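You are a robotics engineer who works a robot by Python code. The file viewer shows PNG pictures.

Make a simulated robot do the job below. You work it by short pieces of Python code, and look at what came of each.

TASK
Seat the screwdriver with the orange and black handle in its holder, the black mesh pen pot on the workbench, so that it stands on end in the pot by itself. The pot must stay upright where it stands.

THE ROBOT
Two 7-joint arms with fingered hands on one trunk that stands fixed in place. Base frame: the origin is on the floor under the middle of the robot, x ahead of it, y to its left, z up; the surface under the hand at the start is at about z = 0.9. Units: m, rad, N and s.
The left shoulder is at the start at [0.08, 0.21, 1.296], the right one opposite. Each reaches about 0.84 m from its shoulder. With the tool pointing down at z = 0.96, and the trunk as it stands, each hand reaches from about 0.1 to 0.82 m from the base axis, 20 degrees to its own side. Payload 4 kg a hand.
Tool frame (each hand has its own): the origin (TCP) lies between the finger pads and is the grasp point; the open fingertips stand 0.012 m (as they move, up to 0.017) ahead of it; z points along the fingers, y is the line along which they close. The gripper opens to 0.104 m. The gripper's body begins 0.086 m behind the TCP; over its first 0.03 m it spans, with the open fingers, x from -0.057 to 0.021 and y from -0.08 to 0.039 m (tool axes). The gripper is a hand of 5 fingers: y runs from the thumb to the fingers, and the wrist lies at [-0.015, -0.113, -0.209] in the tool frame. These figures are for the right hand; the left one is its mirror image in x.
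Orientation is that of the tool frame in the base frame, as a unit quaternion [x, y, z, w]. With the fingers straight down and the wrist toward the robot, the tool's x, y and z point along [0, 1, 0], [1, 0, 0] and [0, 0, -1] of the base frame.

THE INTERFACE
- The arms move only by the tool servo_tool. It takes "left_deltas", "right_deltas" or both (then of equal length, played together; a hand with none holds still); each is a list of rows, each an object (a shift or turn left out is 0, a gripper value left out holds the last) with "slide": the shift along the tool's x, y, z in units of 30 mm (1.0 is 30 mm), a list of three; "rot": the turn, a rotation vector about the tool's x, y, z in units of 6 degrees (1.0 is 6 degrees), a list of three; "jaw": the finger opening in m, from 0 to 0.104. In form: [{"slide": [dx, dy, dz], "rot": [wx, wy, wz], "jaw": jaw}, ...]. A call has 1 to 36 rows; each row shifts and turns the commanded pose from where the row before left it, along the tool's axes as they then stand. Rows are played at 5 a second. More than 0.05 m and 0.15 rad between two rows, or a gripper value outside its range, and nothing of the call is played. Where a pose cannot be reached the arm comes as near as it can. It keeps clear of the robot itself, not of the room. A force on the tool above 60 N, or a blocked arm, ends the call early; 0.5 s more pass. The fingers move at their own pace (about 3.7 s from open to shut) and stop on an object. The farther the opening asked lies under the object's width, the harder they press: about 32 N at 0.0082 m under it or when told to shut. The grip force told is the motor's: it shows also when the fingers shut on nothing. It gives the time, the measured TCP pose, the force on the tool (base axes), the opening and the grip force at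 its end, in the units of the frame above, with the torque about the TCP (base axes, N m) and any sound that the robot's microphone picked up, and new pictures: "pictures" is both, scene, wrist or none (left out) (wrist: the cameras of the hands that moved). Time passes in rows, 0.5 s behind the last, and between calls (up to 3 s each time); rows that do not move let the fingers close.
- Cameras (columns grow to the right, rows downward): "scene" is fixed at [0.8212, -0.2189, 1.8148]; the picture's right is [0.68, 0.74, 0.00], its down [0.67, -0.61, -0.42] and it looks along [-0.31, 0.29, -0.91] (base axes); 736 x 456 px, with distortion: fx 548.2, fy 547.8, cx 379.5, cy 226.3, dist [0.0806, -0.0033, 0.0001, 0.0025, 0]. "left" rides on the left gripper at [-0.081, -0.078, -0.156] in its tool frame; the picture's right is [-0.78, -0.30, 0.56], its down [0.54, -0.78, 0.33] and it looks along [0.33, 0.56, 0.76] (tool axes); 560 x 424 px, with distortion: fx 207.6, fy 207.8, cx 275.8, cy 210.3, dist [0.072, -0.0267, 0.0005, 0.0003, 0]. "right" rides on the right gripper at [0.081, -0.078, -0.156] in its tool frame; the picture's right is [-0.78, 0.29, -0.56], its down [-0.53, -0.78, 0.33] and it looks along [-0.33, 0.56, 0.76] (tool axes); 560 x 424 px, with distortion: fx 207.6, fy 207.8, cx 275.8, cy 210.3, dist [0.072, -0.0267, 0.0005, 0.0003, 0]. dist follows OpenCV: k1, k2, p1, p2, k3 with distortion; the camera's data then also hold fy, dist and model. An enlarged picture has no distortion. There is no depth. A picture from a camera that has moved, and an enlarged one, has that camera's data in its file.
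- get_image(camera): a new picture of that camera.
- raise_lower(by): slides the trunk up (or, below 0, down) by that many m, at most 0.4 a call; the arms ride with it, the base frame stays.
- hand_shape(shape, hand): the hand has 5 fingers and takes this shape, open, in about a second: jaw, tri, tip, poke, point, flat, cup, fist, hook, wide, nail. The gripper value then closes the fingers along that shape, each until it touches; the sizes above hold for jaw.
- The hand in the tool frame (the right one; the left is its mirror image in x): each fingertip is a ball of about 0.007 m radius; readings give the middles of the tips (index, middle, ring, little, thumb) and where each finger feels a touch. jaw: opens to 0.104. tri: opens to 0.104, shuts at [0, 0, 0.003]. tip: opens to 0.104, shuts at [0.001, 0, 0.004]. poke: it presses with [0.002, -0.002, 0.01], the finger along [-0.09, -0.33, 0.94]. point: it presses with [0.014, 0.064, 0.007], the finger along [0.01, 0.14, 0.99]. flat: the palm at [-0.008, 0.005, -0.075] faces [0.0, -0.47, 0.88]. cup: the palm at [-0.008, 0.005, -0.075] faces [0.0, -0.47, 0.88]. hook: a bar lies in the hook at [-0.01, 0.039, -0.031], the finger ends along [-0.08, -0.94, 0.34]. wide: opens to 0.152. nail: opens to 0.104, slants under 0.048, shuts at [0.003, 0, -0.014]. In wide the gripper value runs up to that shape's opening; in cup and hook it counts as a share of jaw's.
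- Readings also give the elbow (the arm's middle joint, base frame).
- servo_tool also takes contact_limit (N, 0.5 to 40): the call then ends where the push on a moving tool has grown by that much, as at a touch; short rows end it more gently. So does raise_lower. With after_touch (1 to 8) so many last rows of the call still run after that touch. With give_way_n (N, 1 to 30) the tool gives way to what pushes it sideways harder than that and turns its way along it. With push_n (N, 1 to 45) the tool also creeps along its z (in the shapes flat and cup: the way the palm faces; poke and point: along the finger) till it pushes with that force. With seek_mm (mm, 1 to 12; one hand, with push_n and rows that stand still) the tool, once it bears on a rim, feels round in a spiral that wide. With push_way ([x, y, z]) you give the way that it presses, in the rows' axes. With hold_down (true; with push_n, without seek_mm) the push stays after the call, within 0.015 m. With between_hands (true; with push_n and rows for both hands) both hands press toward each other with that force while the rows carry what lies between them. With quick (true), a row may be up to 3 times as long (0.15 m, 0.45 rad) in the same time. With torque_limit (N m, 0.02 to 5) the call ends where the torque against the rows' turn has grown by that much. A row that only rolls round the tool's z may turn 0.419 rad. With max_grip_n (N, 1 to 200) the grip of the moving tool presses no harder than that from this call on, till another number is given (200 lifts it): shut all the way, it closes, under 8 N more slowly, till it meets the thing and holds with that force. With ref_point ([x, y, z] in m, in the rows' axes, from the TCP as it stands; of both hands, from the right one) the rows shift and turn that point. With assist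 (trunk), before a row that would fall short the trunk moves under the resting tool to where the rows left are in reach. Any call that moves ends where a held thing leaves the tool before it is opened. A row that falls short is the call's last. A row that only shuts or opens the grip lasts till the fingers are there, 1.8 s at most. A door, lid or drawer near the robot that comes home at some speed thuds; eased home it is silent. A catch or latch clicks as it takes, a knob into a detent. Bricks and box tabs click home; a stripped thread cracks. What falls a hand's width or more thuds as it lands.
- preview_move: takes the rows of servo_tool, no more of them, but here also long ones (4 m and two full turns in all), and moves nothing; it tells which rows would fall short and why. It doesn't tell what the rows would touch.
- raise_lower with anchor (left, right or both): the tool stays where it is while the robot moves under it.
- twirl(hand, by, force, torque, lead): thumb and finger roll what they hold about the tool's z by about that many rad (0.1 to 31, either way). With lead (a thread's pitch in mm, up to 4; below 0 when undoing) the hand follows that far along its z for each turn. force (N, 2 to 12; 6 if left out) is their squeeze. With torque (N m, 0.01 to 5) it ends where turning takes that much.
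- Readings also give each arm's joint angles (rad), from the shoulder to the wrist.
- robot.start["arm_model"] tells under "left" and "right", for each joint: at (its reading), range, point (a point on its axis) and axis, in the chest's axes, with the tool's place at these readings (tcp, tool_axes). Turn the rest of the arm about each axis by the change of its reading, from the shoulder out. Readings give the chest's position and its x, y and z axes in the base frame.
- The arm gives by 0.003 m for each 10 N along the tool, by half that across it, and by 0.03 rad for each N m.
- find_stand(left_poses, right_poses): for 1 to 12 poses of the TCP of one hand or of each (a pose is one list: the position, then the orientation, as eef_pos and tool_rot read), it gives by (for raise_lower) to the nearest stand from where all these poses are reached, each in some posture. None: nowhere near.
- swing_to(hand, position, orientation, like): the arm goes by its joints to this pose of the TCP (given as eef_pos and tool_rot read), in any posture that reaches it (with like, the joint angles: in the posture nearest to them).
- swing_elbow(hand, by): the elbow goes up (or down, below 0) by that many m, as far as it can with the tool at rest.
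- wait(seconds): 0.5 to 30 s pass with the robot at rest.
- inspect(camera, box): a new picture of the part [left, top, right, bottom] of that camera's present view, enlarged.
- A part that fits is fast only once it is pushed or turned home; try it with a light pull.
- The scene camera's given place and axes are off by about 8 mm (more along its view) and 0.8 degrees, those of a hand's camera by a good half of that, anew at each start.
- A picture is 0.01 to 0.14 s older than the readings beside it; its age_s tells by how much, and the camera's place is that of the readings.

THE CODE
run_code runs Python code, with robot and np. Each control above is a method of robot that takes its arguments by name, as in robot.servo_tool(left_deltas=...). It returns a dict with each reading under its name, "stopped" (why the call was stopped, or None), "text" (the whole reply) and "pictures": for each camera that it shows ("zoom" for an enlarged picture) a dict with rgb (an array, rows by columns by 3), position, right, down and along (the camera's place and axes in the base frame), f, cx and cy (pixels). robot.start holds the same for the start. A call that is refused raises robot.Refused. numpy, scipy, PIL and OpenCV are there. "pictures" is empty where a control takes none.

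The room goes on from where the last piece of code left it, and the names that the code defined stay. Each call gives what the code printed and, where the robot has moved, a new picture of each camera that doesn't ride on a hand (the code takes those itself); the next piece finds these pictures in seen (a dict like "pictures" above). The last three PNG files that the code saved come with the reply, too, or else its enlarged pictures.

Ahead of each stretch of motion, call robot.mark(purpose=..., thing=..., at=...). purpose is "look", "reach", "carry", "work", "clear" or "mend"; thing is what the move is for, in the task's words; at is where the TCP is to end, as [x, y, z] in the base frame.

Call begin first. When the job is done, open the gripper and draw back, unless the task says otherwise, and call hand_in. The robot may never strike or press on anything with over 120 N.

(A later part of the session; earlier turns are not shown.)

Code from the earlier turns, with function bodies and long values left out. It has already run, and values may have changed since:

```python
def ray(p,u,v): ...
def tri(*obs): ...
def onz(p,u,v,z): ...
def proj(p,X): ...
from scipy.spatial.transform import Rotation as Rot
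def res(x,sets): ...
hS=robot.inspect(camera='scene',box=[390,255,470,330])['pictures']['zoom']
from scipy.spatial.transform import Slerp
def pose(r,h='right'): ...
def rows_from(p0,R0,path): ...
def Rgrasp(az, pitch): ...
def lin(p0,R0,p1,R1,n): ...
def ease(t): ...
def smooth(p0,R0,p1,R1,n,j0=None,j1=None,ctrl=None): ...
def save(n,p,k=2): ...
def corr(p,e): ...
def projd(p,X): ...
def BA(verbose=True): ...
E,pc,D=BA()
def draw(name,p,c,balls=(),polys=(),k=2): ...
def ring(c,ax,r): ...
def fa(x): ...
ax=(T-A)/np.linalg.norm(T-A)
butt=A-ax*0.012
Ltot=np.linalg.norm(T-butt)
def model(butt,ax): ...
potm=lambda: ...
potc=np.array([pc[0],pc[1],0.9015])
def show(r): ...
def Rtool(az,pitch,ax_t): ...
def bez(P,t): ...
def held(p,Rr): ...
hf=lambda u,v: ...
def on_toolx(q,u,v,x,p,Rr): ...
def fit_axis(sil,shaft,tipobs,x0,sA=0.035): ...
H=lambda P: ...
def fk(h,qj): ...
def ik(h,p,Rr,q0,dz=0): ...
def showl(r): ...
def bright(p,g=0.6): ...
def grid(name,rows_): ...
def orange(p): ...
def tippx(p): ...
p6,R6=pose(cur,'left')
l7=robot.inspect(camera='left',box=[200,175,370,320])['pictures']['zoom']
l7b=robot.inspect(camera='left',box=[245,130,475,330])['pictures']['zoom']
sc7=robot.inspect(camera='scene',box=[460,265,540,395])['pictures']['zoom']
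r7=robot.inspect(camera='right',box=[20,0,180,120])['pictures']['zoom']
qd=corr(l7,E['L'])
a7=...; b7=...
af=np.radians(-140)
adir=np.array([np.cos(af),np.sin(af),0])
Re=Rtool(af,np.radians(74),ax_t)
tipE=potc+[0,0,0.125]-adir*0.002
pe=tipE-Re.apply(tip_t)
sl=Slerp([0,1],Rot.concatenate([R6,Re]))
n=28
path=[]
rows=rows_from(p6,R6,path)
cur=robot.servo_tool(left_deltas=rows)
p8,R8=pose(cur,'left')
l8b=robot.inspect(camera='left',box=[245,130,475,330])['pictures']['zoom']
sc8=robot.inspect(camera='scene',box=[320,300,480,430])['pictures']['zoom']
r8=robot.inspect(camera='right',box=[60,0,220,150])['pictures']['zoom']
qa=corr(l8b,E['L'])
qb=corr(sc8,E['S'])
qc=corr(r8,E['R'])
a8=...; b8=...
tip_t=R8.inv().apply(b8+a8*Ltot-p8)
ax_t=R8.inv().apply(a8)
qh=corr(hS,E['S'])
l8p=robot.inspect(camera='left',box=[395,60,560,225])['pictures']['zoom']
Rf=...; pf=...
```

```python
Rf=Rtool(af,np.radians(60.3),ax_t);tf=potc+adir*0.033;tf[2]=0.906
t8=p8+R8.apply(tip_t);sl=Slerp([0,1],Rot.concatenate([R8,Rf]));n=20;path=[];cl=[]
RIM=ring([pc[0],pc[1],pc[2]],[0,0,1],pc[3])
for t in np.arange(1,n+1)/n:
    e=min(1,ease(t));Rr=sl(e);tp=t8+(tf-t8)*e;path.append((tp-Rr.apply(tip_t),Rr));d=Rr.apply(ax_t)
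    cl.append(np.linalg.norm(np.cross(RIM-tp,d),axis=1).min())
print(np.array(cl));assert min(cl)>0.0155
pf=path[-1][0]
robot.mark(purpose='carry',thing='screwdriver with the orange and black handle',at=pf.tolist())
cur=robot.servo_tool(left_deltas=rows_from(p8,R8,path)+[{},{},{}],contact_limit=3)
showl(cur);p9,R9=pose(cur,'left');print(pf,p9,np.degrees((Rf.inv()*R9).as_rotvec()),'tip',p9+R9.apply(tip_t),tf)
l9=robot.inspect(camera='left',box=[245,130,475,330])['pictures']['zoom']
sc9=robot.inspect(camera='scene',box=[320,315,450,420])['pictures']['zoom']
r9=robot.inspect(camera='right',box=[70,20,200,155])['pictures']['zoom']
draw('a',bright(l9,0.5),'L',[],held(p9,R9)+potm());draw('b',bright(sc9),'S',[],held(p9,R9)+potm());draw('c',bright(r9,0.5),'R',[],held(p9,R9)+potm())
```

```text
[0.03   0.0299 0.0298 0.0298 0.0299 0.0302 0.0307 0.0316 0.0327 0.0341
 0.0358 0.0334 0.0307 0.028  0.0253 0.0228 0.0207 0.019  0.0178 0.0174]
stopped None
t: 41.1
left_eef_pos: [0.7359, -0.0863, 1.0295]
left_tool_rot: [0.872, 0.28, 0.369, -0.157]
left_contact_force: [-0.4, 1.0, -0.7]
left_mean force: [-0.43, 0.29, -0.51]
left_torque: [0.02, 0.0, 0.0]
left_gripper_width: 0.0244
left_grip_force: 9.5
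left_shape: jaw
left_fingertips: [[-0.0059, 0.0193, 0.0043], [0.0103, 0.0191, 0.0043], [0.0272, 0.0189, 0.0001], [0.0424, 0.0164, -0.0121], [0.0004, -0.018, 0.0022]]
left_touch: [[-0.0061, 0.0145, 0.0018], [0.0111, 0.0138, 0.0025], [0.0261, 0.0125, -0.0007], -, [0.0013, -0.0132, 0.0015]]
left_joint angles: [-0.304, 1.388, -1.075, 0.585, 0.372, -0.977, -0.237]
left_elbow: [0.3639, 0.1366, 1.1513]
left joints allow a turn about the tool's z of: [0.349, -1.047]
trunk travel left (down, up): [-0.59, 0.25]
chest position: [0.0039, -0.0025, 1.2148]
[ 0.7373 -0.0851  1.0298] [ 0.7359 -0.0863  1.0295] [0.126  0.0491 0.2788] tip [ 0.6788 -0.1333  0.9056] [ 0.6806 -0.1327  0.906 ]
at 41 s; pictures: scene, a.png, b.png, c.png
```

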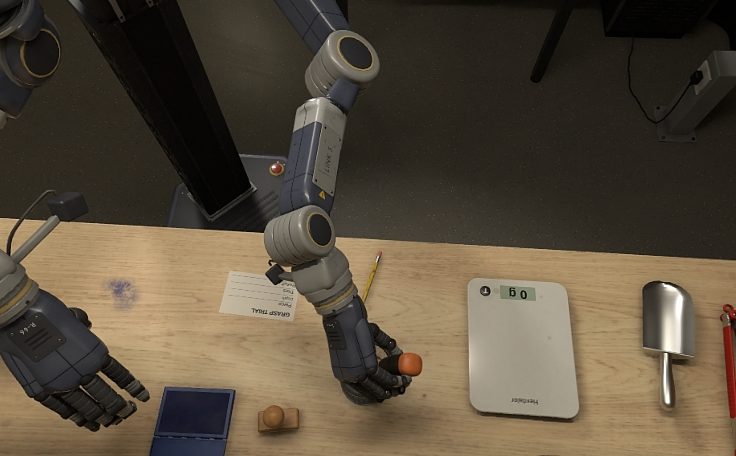

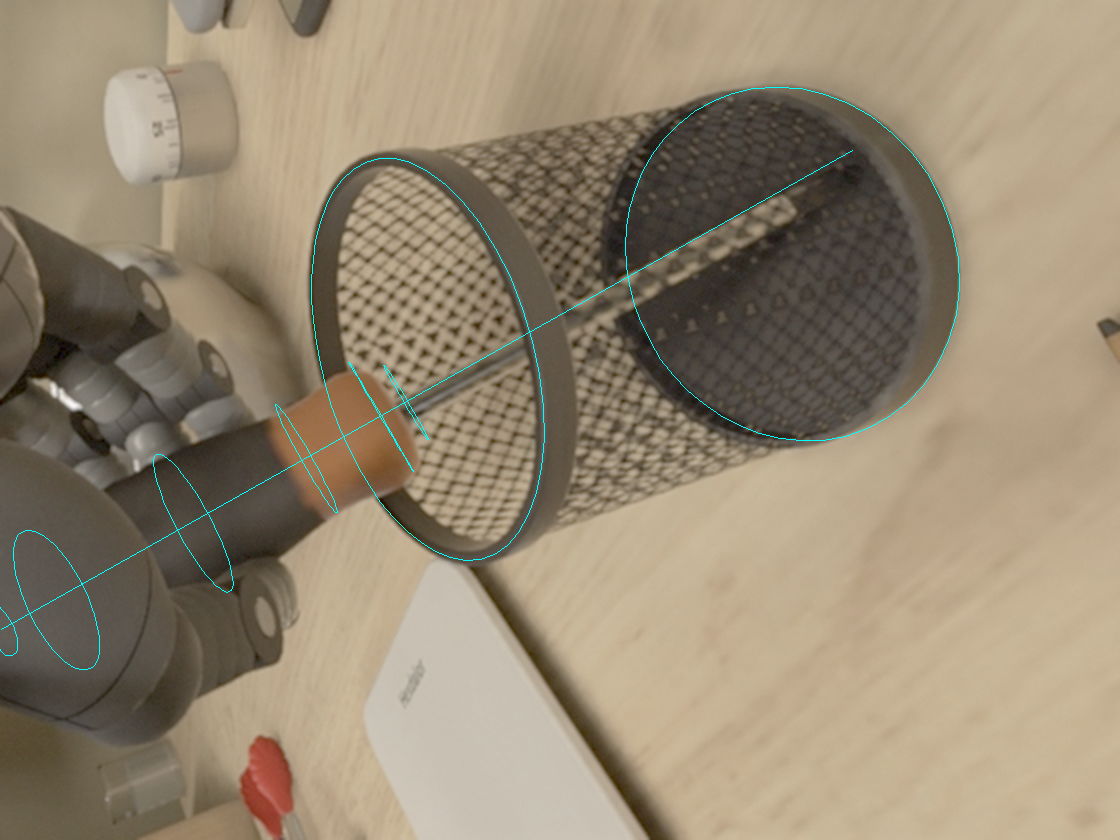

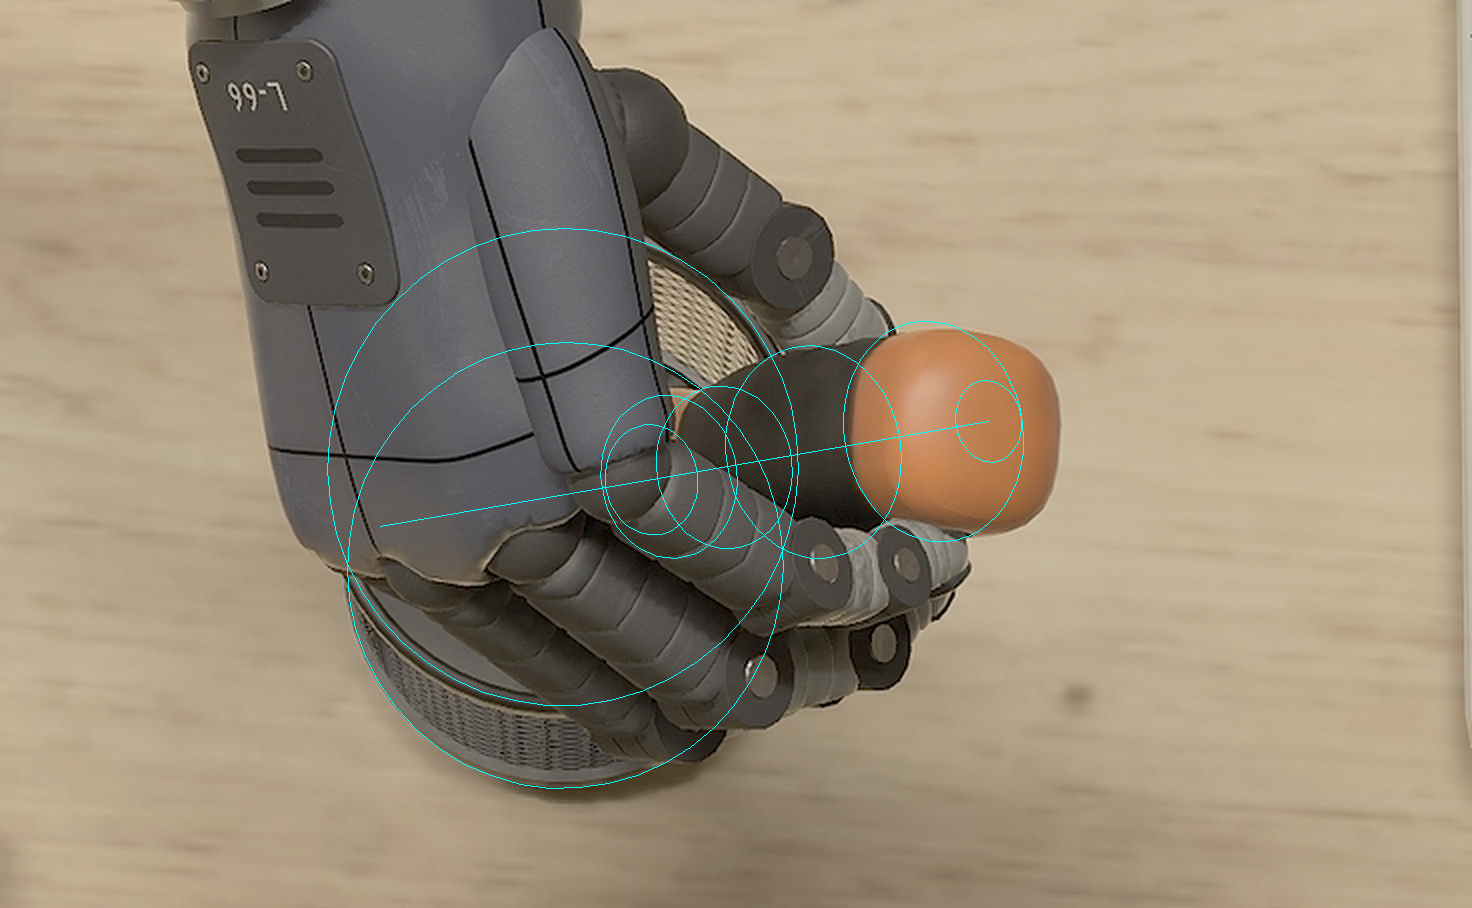

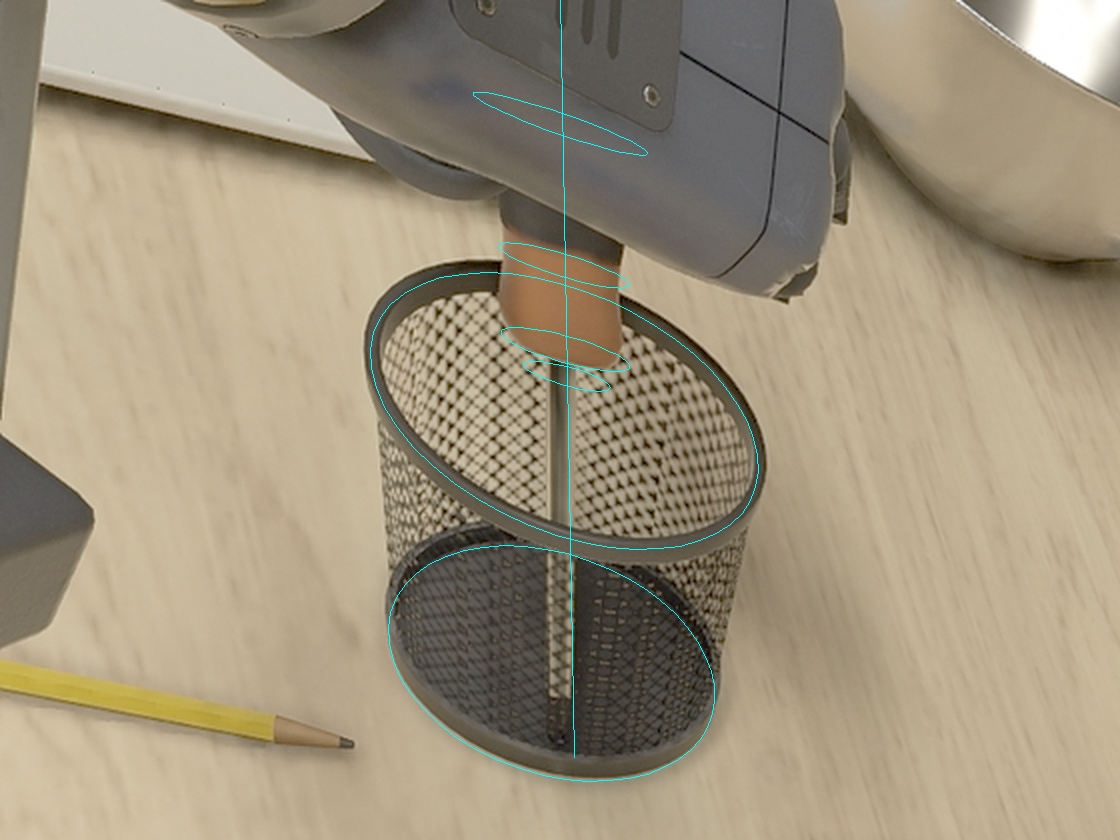

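```python
Rf2=Rtool(af,np.radians(59.2),ax_t);tf2=tf+[0,0,-0.001];pf2=tf2-Rf2.apply(tip_t)
robot.mark(purpose='carry',thing='screwdriver with the orange and black handle',at=pf2.tolist())
cur=robot.servo_tool(left_deltas=rows_from(pf,Rf,smooth(pf,Rf,pf2,Rf2,3)),contact_limit=3);print(cur['stopped'],cur['left_contact_force'])
robot.mark(purpose='clear',thing='screwdriver with the orange and black handle',at=pf2.tolist())
cur=robot.servo_tool(left_deltas=[{'slide':[0,0,0],'jaw':j} for j in (0.027,0.031,0.035,0.04,0.048,0.058)])
showl(cur);p10,R10=pose(cur,'left')
l10=robot.inspect(camera='left',box=[245,130,475,330])['pictures']['zoom']
sc10=robot.inspect(camera='scene',box=[320,315,450,420])['pictures']['zoom']
r10=robot.inspect(camera='right',box=[70,20,200,155])['pictures']['zoom']
draw('a',bright(l10,0.5),'L',[],potm());draw('b',bright(sc10),'S',[],potm());draw('c',bright(r10,0.5),'R',[],potm())
```

```text
None [-0.6, -0.4, 0.6]
stopped None
t: 44.9
left_eef_pos: [0.7386, -0.0848, 1.0276]
left_tool_rot: [0.876, 0.283, 0.361, -0.151]
left_contact_force: [-0.5, 0.6, 0.5]
left_mean force: [0.04, 0.01, 0.09]
left_torque: [0.03, 0.02, -0.01]
left_gripper_width: 0.0581
left_grip_force: 0.0
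left_shape: jaw
left_fingertips: [[-0.0062, 0.0364, 0.004], [0.0114, 0.0359, 0.0048], [0.0264, 0.0356, 0.0017], [0.0437, 0.0378, -0.0113], [0.0002, -0.0369, 0.0039]]
left_joint angles: [-0.298, 1.386, -1.063, 0.576, 0.387, -0.967, -0.248]
left_elbow: [0.3665, 0.1404, 1.1506]
left joints allow a turn about the tool's z of: [0.349, -1.047]
trunk travel left (down, up): [-0.59, 0.25]
chest position: [0.0037, -0.0025, 1.2148]
at 45 s; pictures: scene, a.png, b.png, c.png
```

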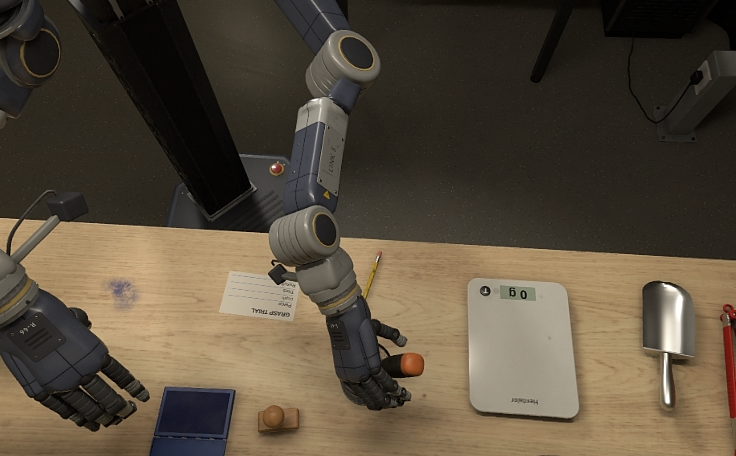

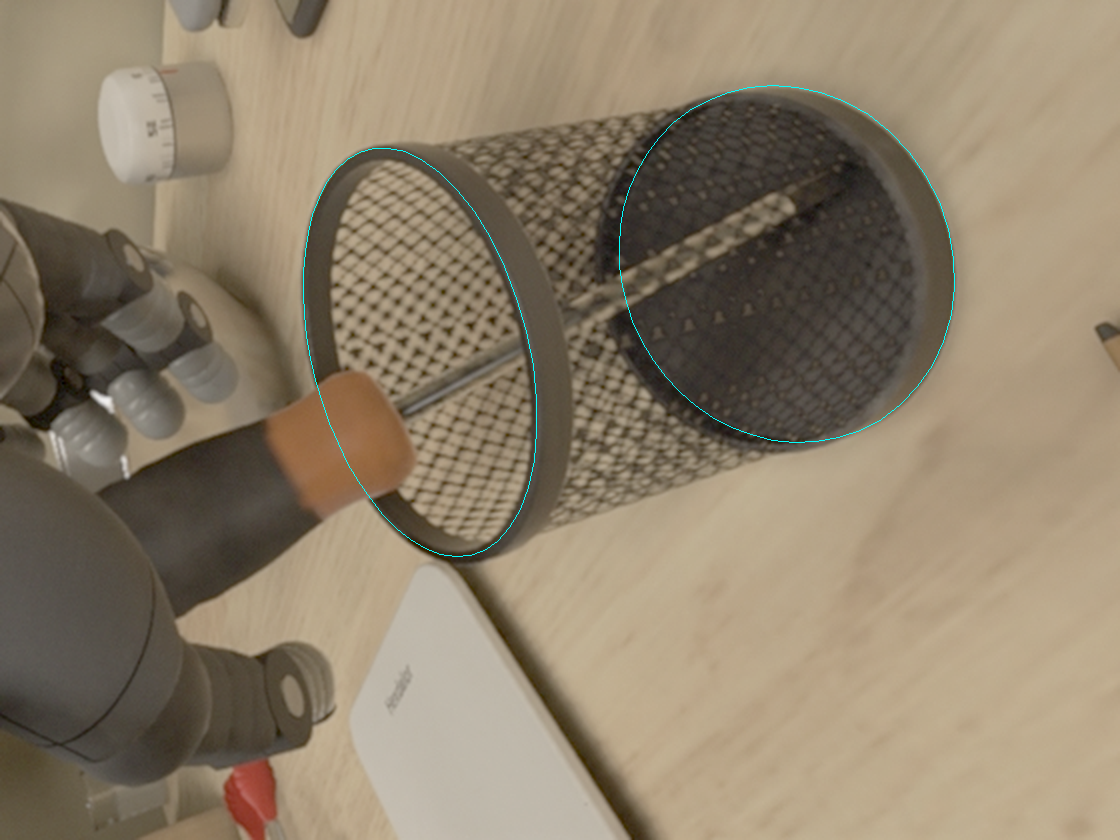

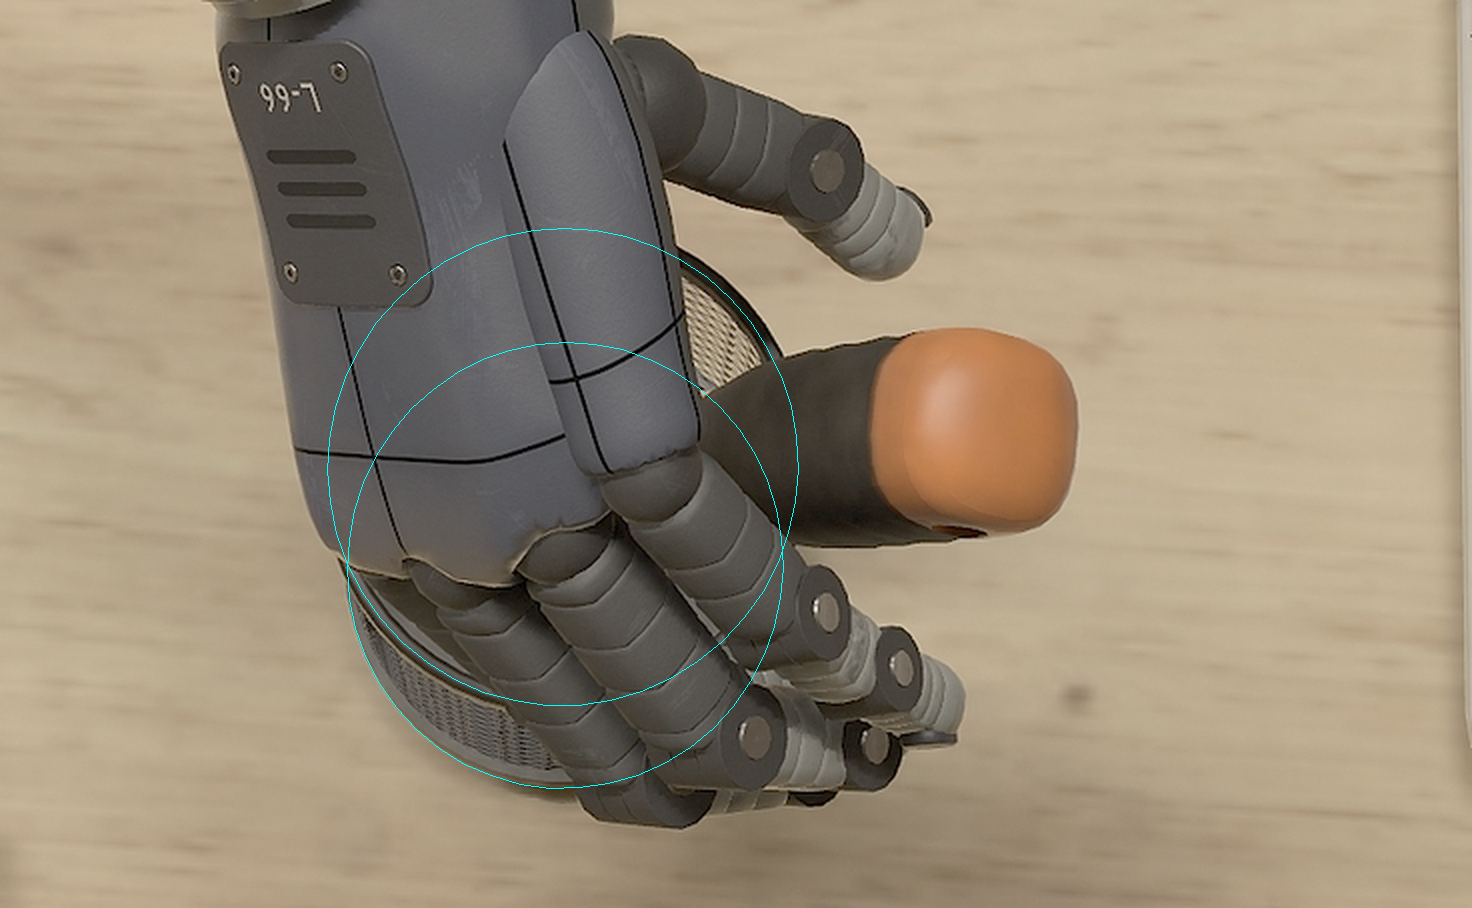

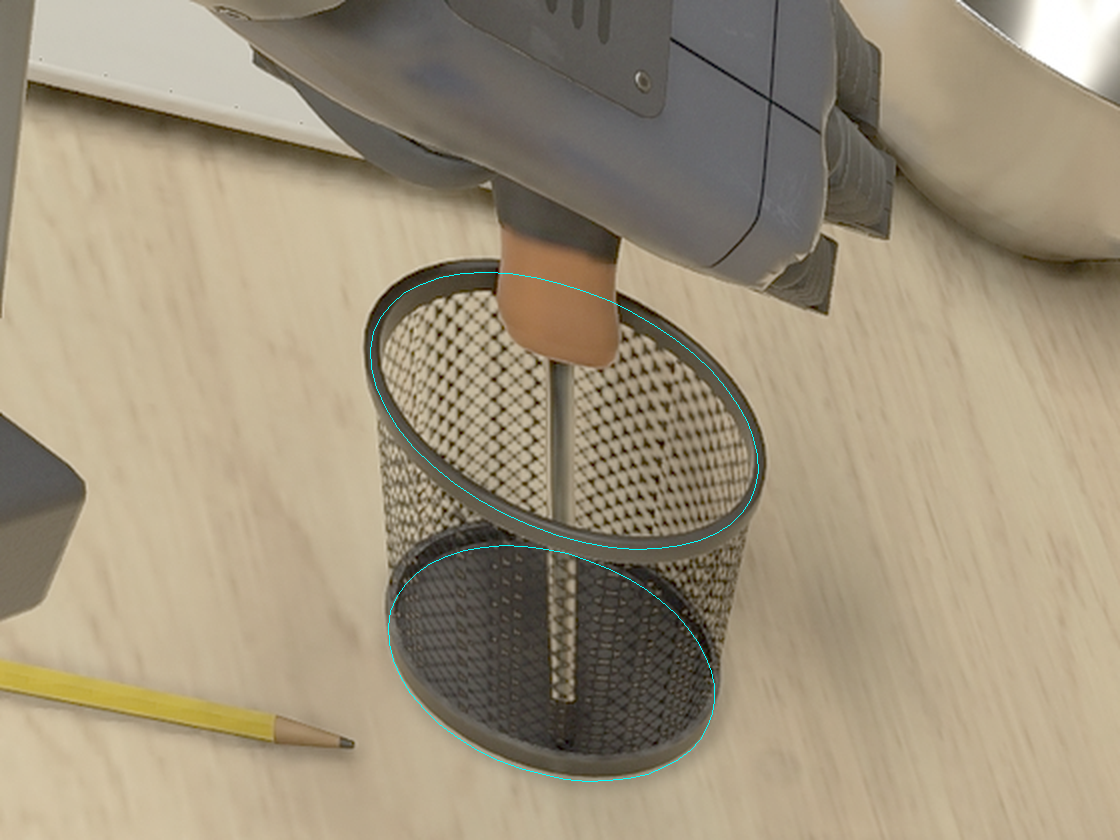

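```python
pend=np.array([0.59,-0.06,1.15])
path=smooth(p10,R10,pend,R10,13,0.058,0.104,ctrl=p10+R10.apply([0,0,-0.11]))
rows=rows_from(p10,R10,path);pv=robot.preview_move(left_deltas=rows)['text'];print(pv)
if pv.startswith('every row'):
    robot.mark(purpose='clear',thing='screwdriver with the orange and black handle',at=pend.tolist())
    cur=robot.servo_tool(left_deltas=rows);showl(cur)
sc11=robot.inspect(camera='scene',box=[320,315,450,420])['pictures']['zoom']
r11=robot.inspect(camera='right',box=[60,0,220,155])['pictures']['zoom']
l11=robot.get_image(camera='left')['pictures']['left']
save('a',l11);draw('b',bright(sc11),'S',[],potm());draw('c',bright(r11),'R',[],potm())
```

```text
every row is in reach
left fingertips at the last pose, as now bent (base frame): [[0.61, -0.089, 1.141], [0.62, -0.082, 1.153], [0.628, -0.077, 1.167], [0.631, -0.079, 1.187], [0.569, -0.029, 1.151]]
stopped None
t: 47.9
left_eef_pos: [0.5881, -0.0613, 1.1505]
left_tool_rot: [0.876, 0.283, 0.361, -0.151]
left_contact_force: [0.8, -0.1, -0.2]
left_torque: [-0.03, 0.02, 0.02]
left_gripper_width: 0.0971
left_grip_force: 0.0
left_shape: jaw
left_fingertips: [[-0.0067, 0.0579, 0.0028], [0.0105, 0.0584, 0.0045], [0.0277, 0.0589, 0.0], [0.0432, 0.0534, -0.0164], [0.0003, -0.0604, 0.0011]]
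left_joint angles: [-0.093, 1.45, -1.033, 1.372, 0.449, -1.616, -0.11]
left_elbow: [0.3766, 0.1994, 1.1688]
left joints allow a turn about the tool's z of: [1.571, -2.269]
trunk travel left (down, up): [-0.59, 0.25]
chest position: [0.0035, -0.0024, 1.215]
at 48 s; pictures: scene, a.png, b.png, c.png
```

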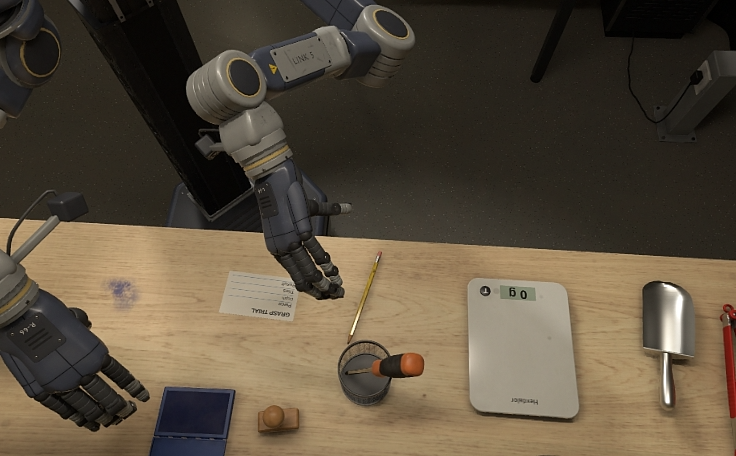

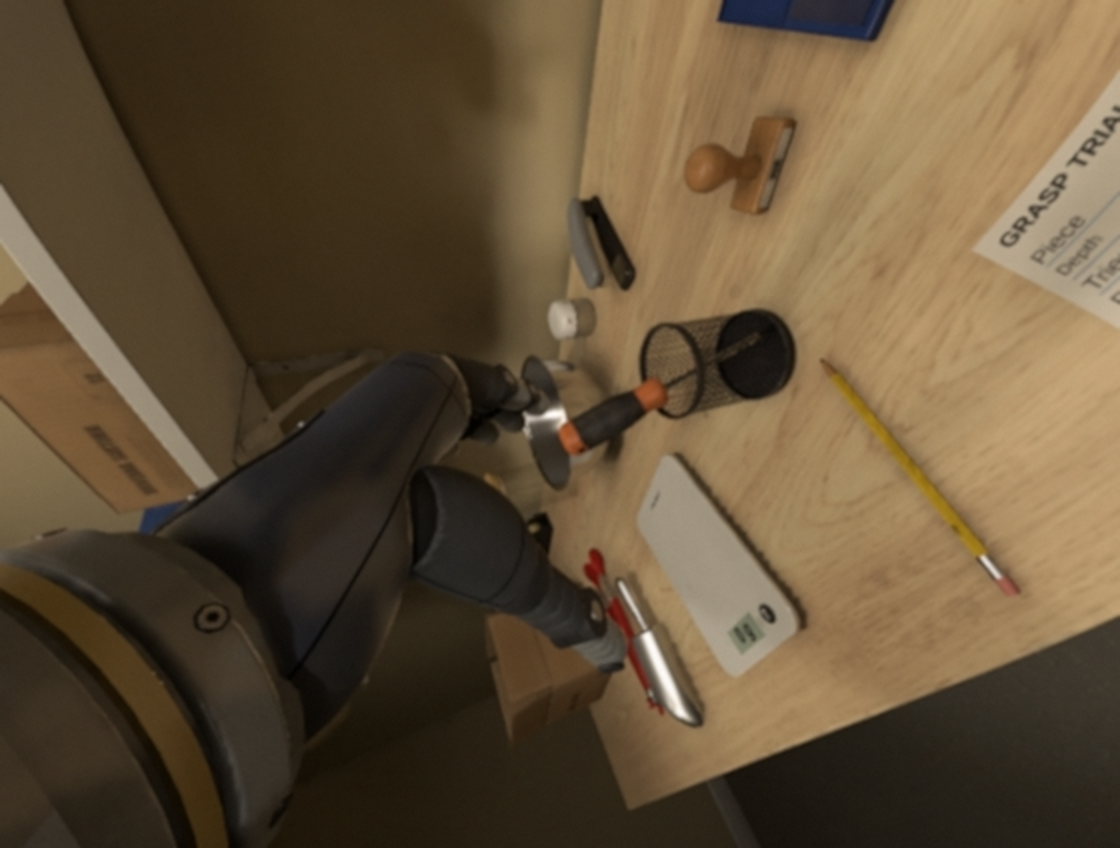

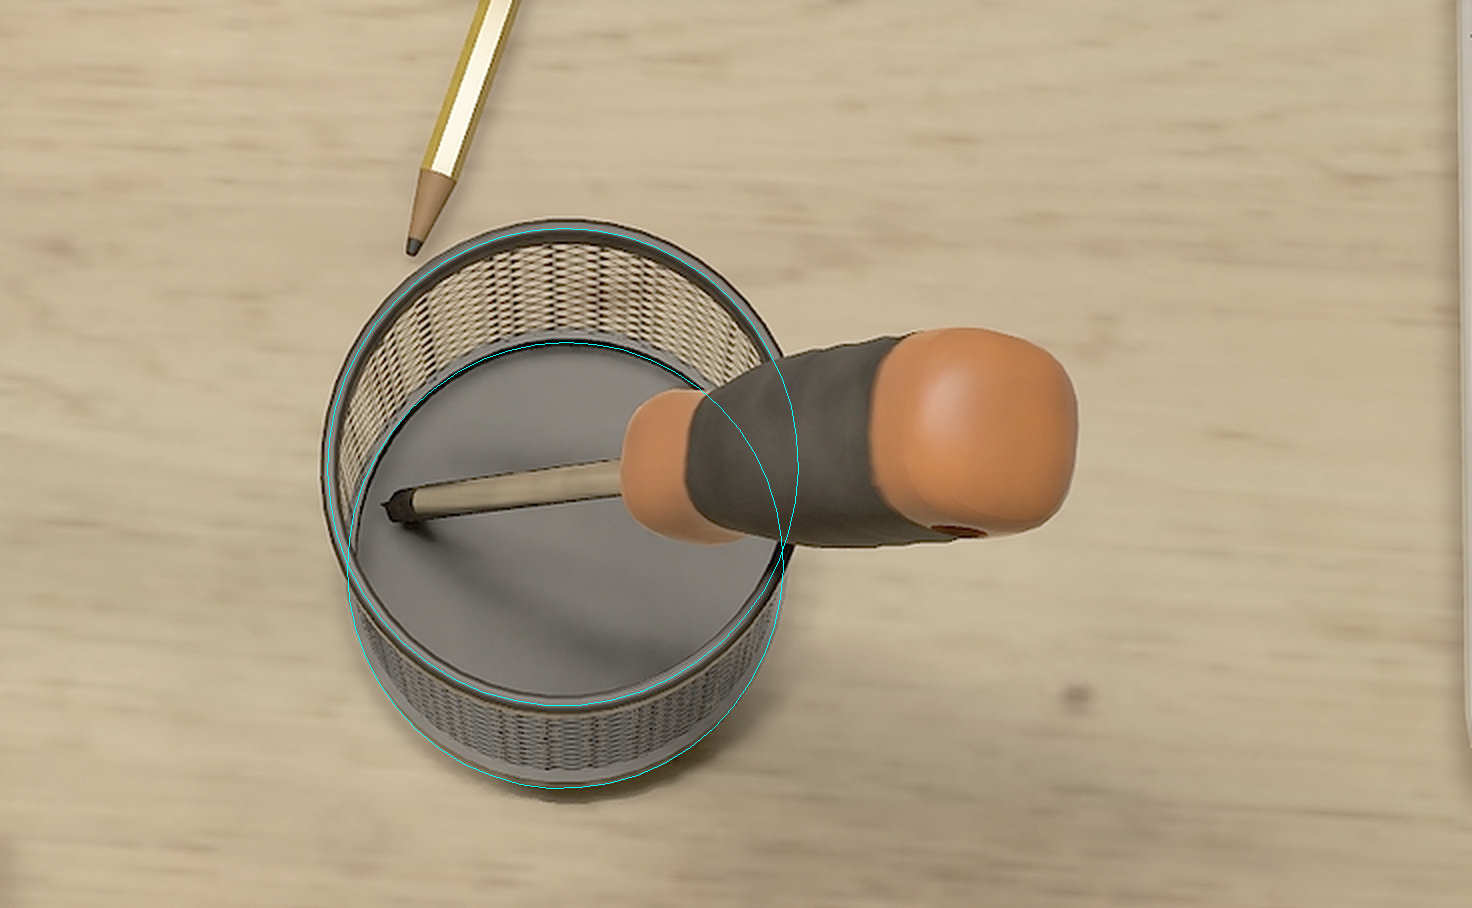

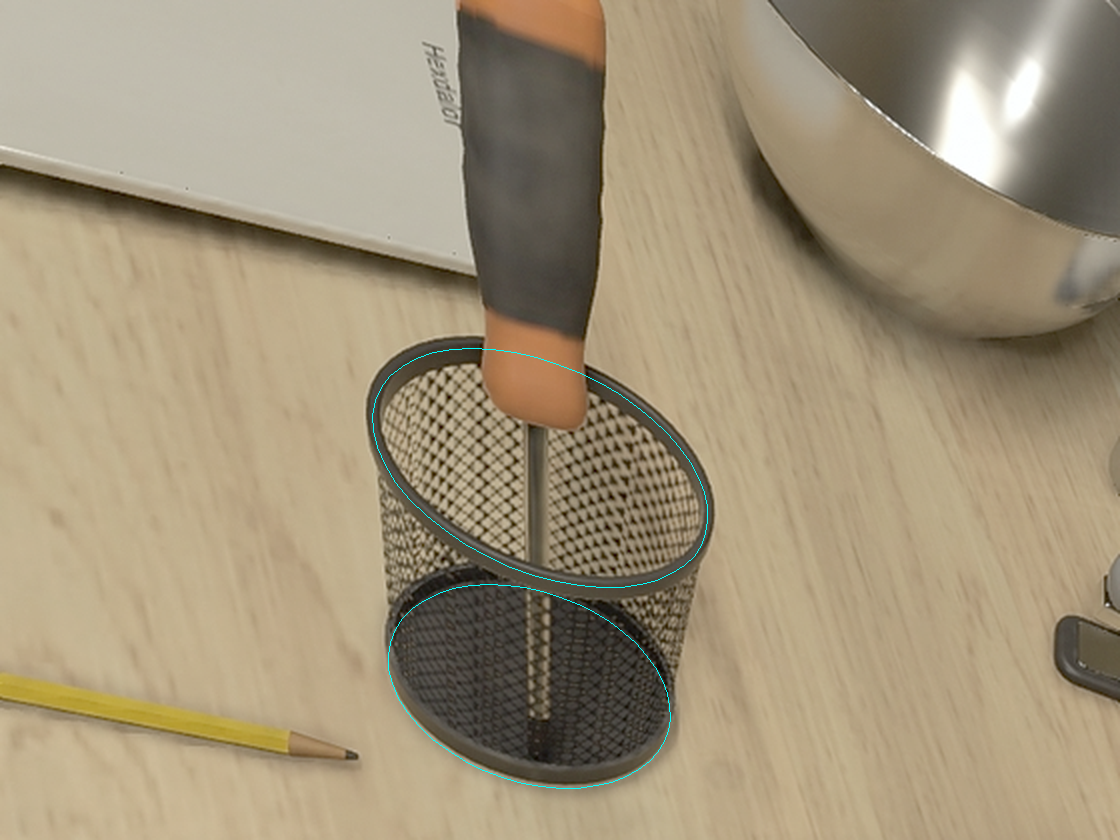

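Request:
hand_in()

```text
Handed in.
```

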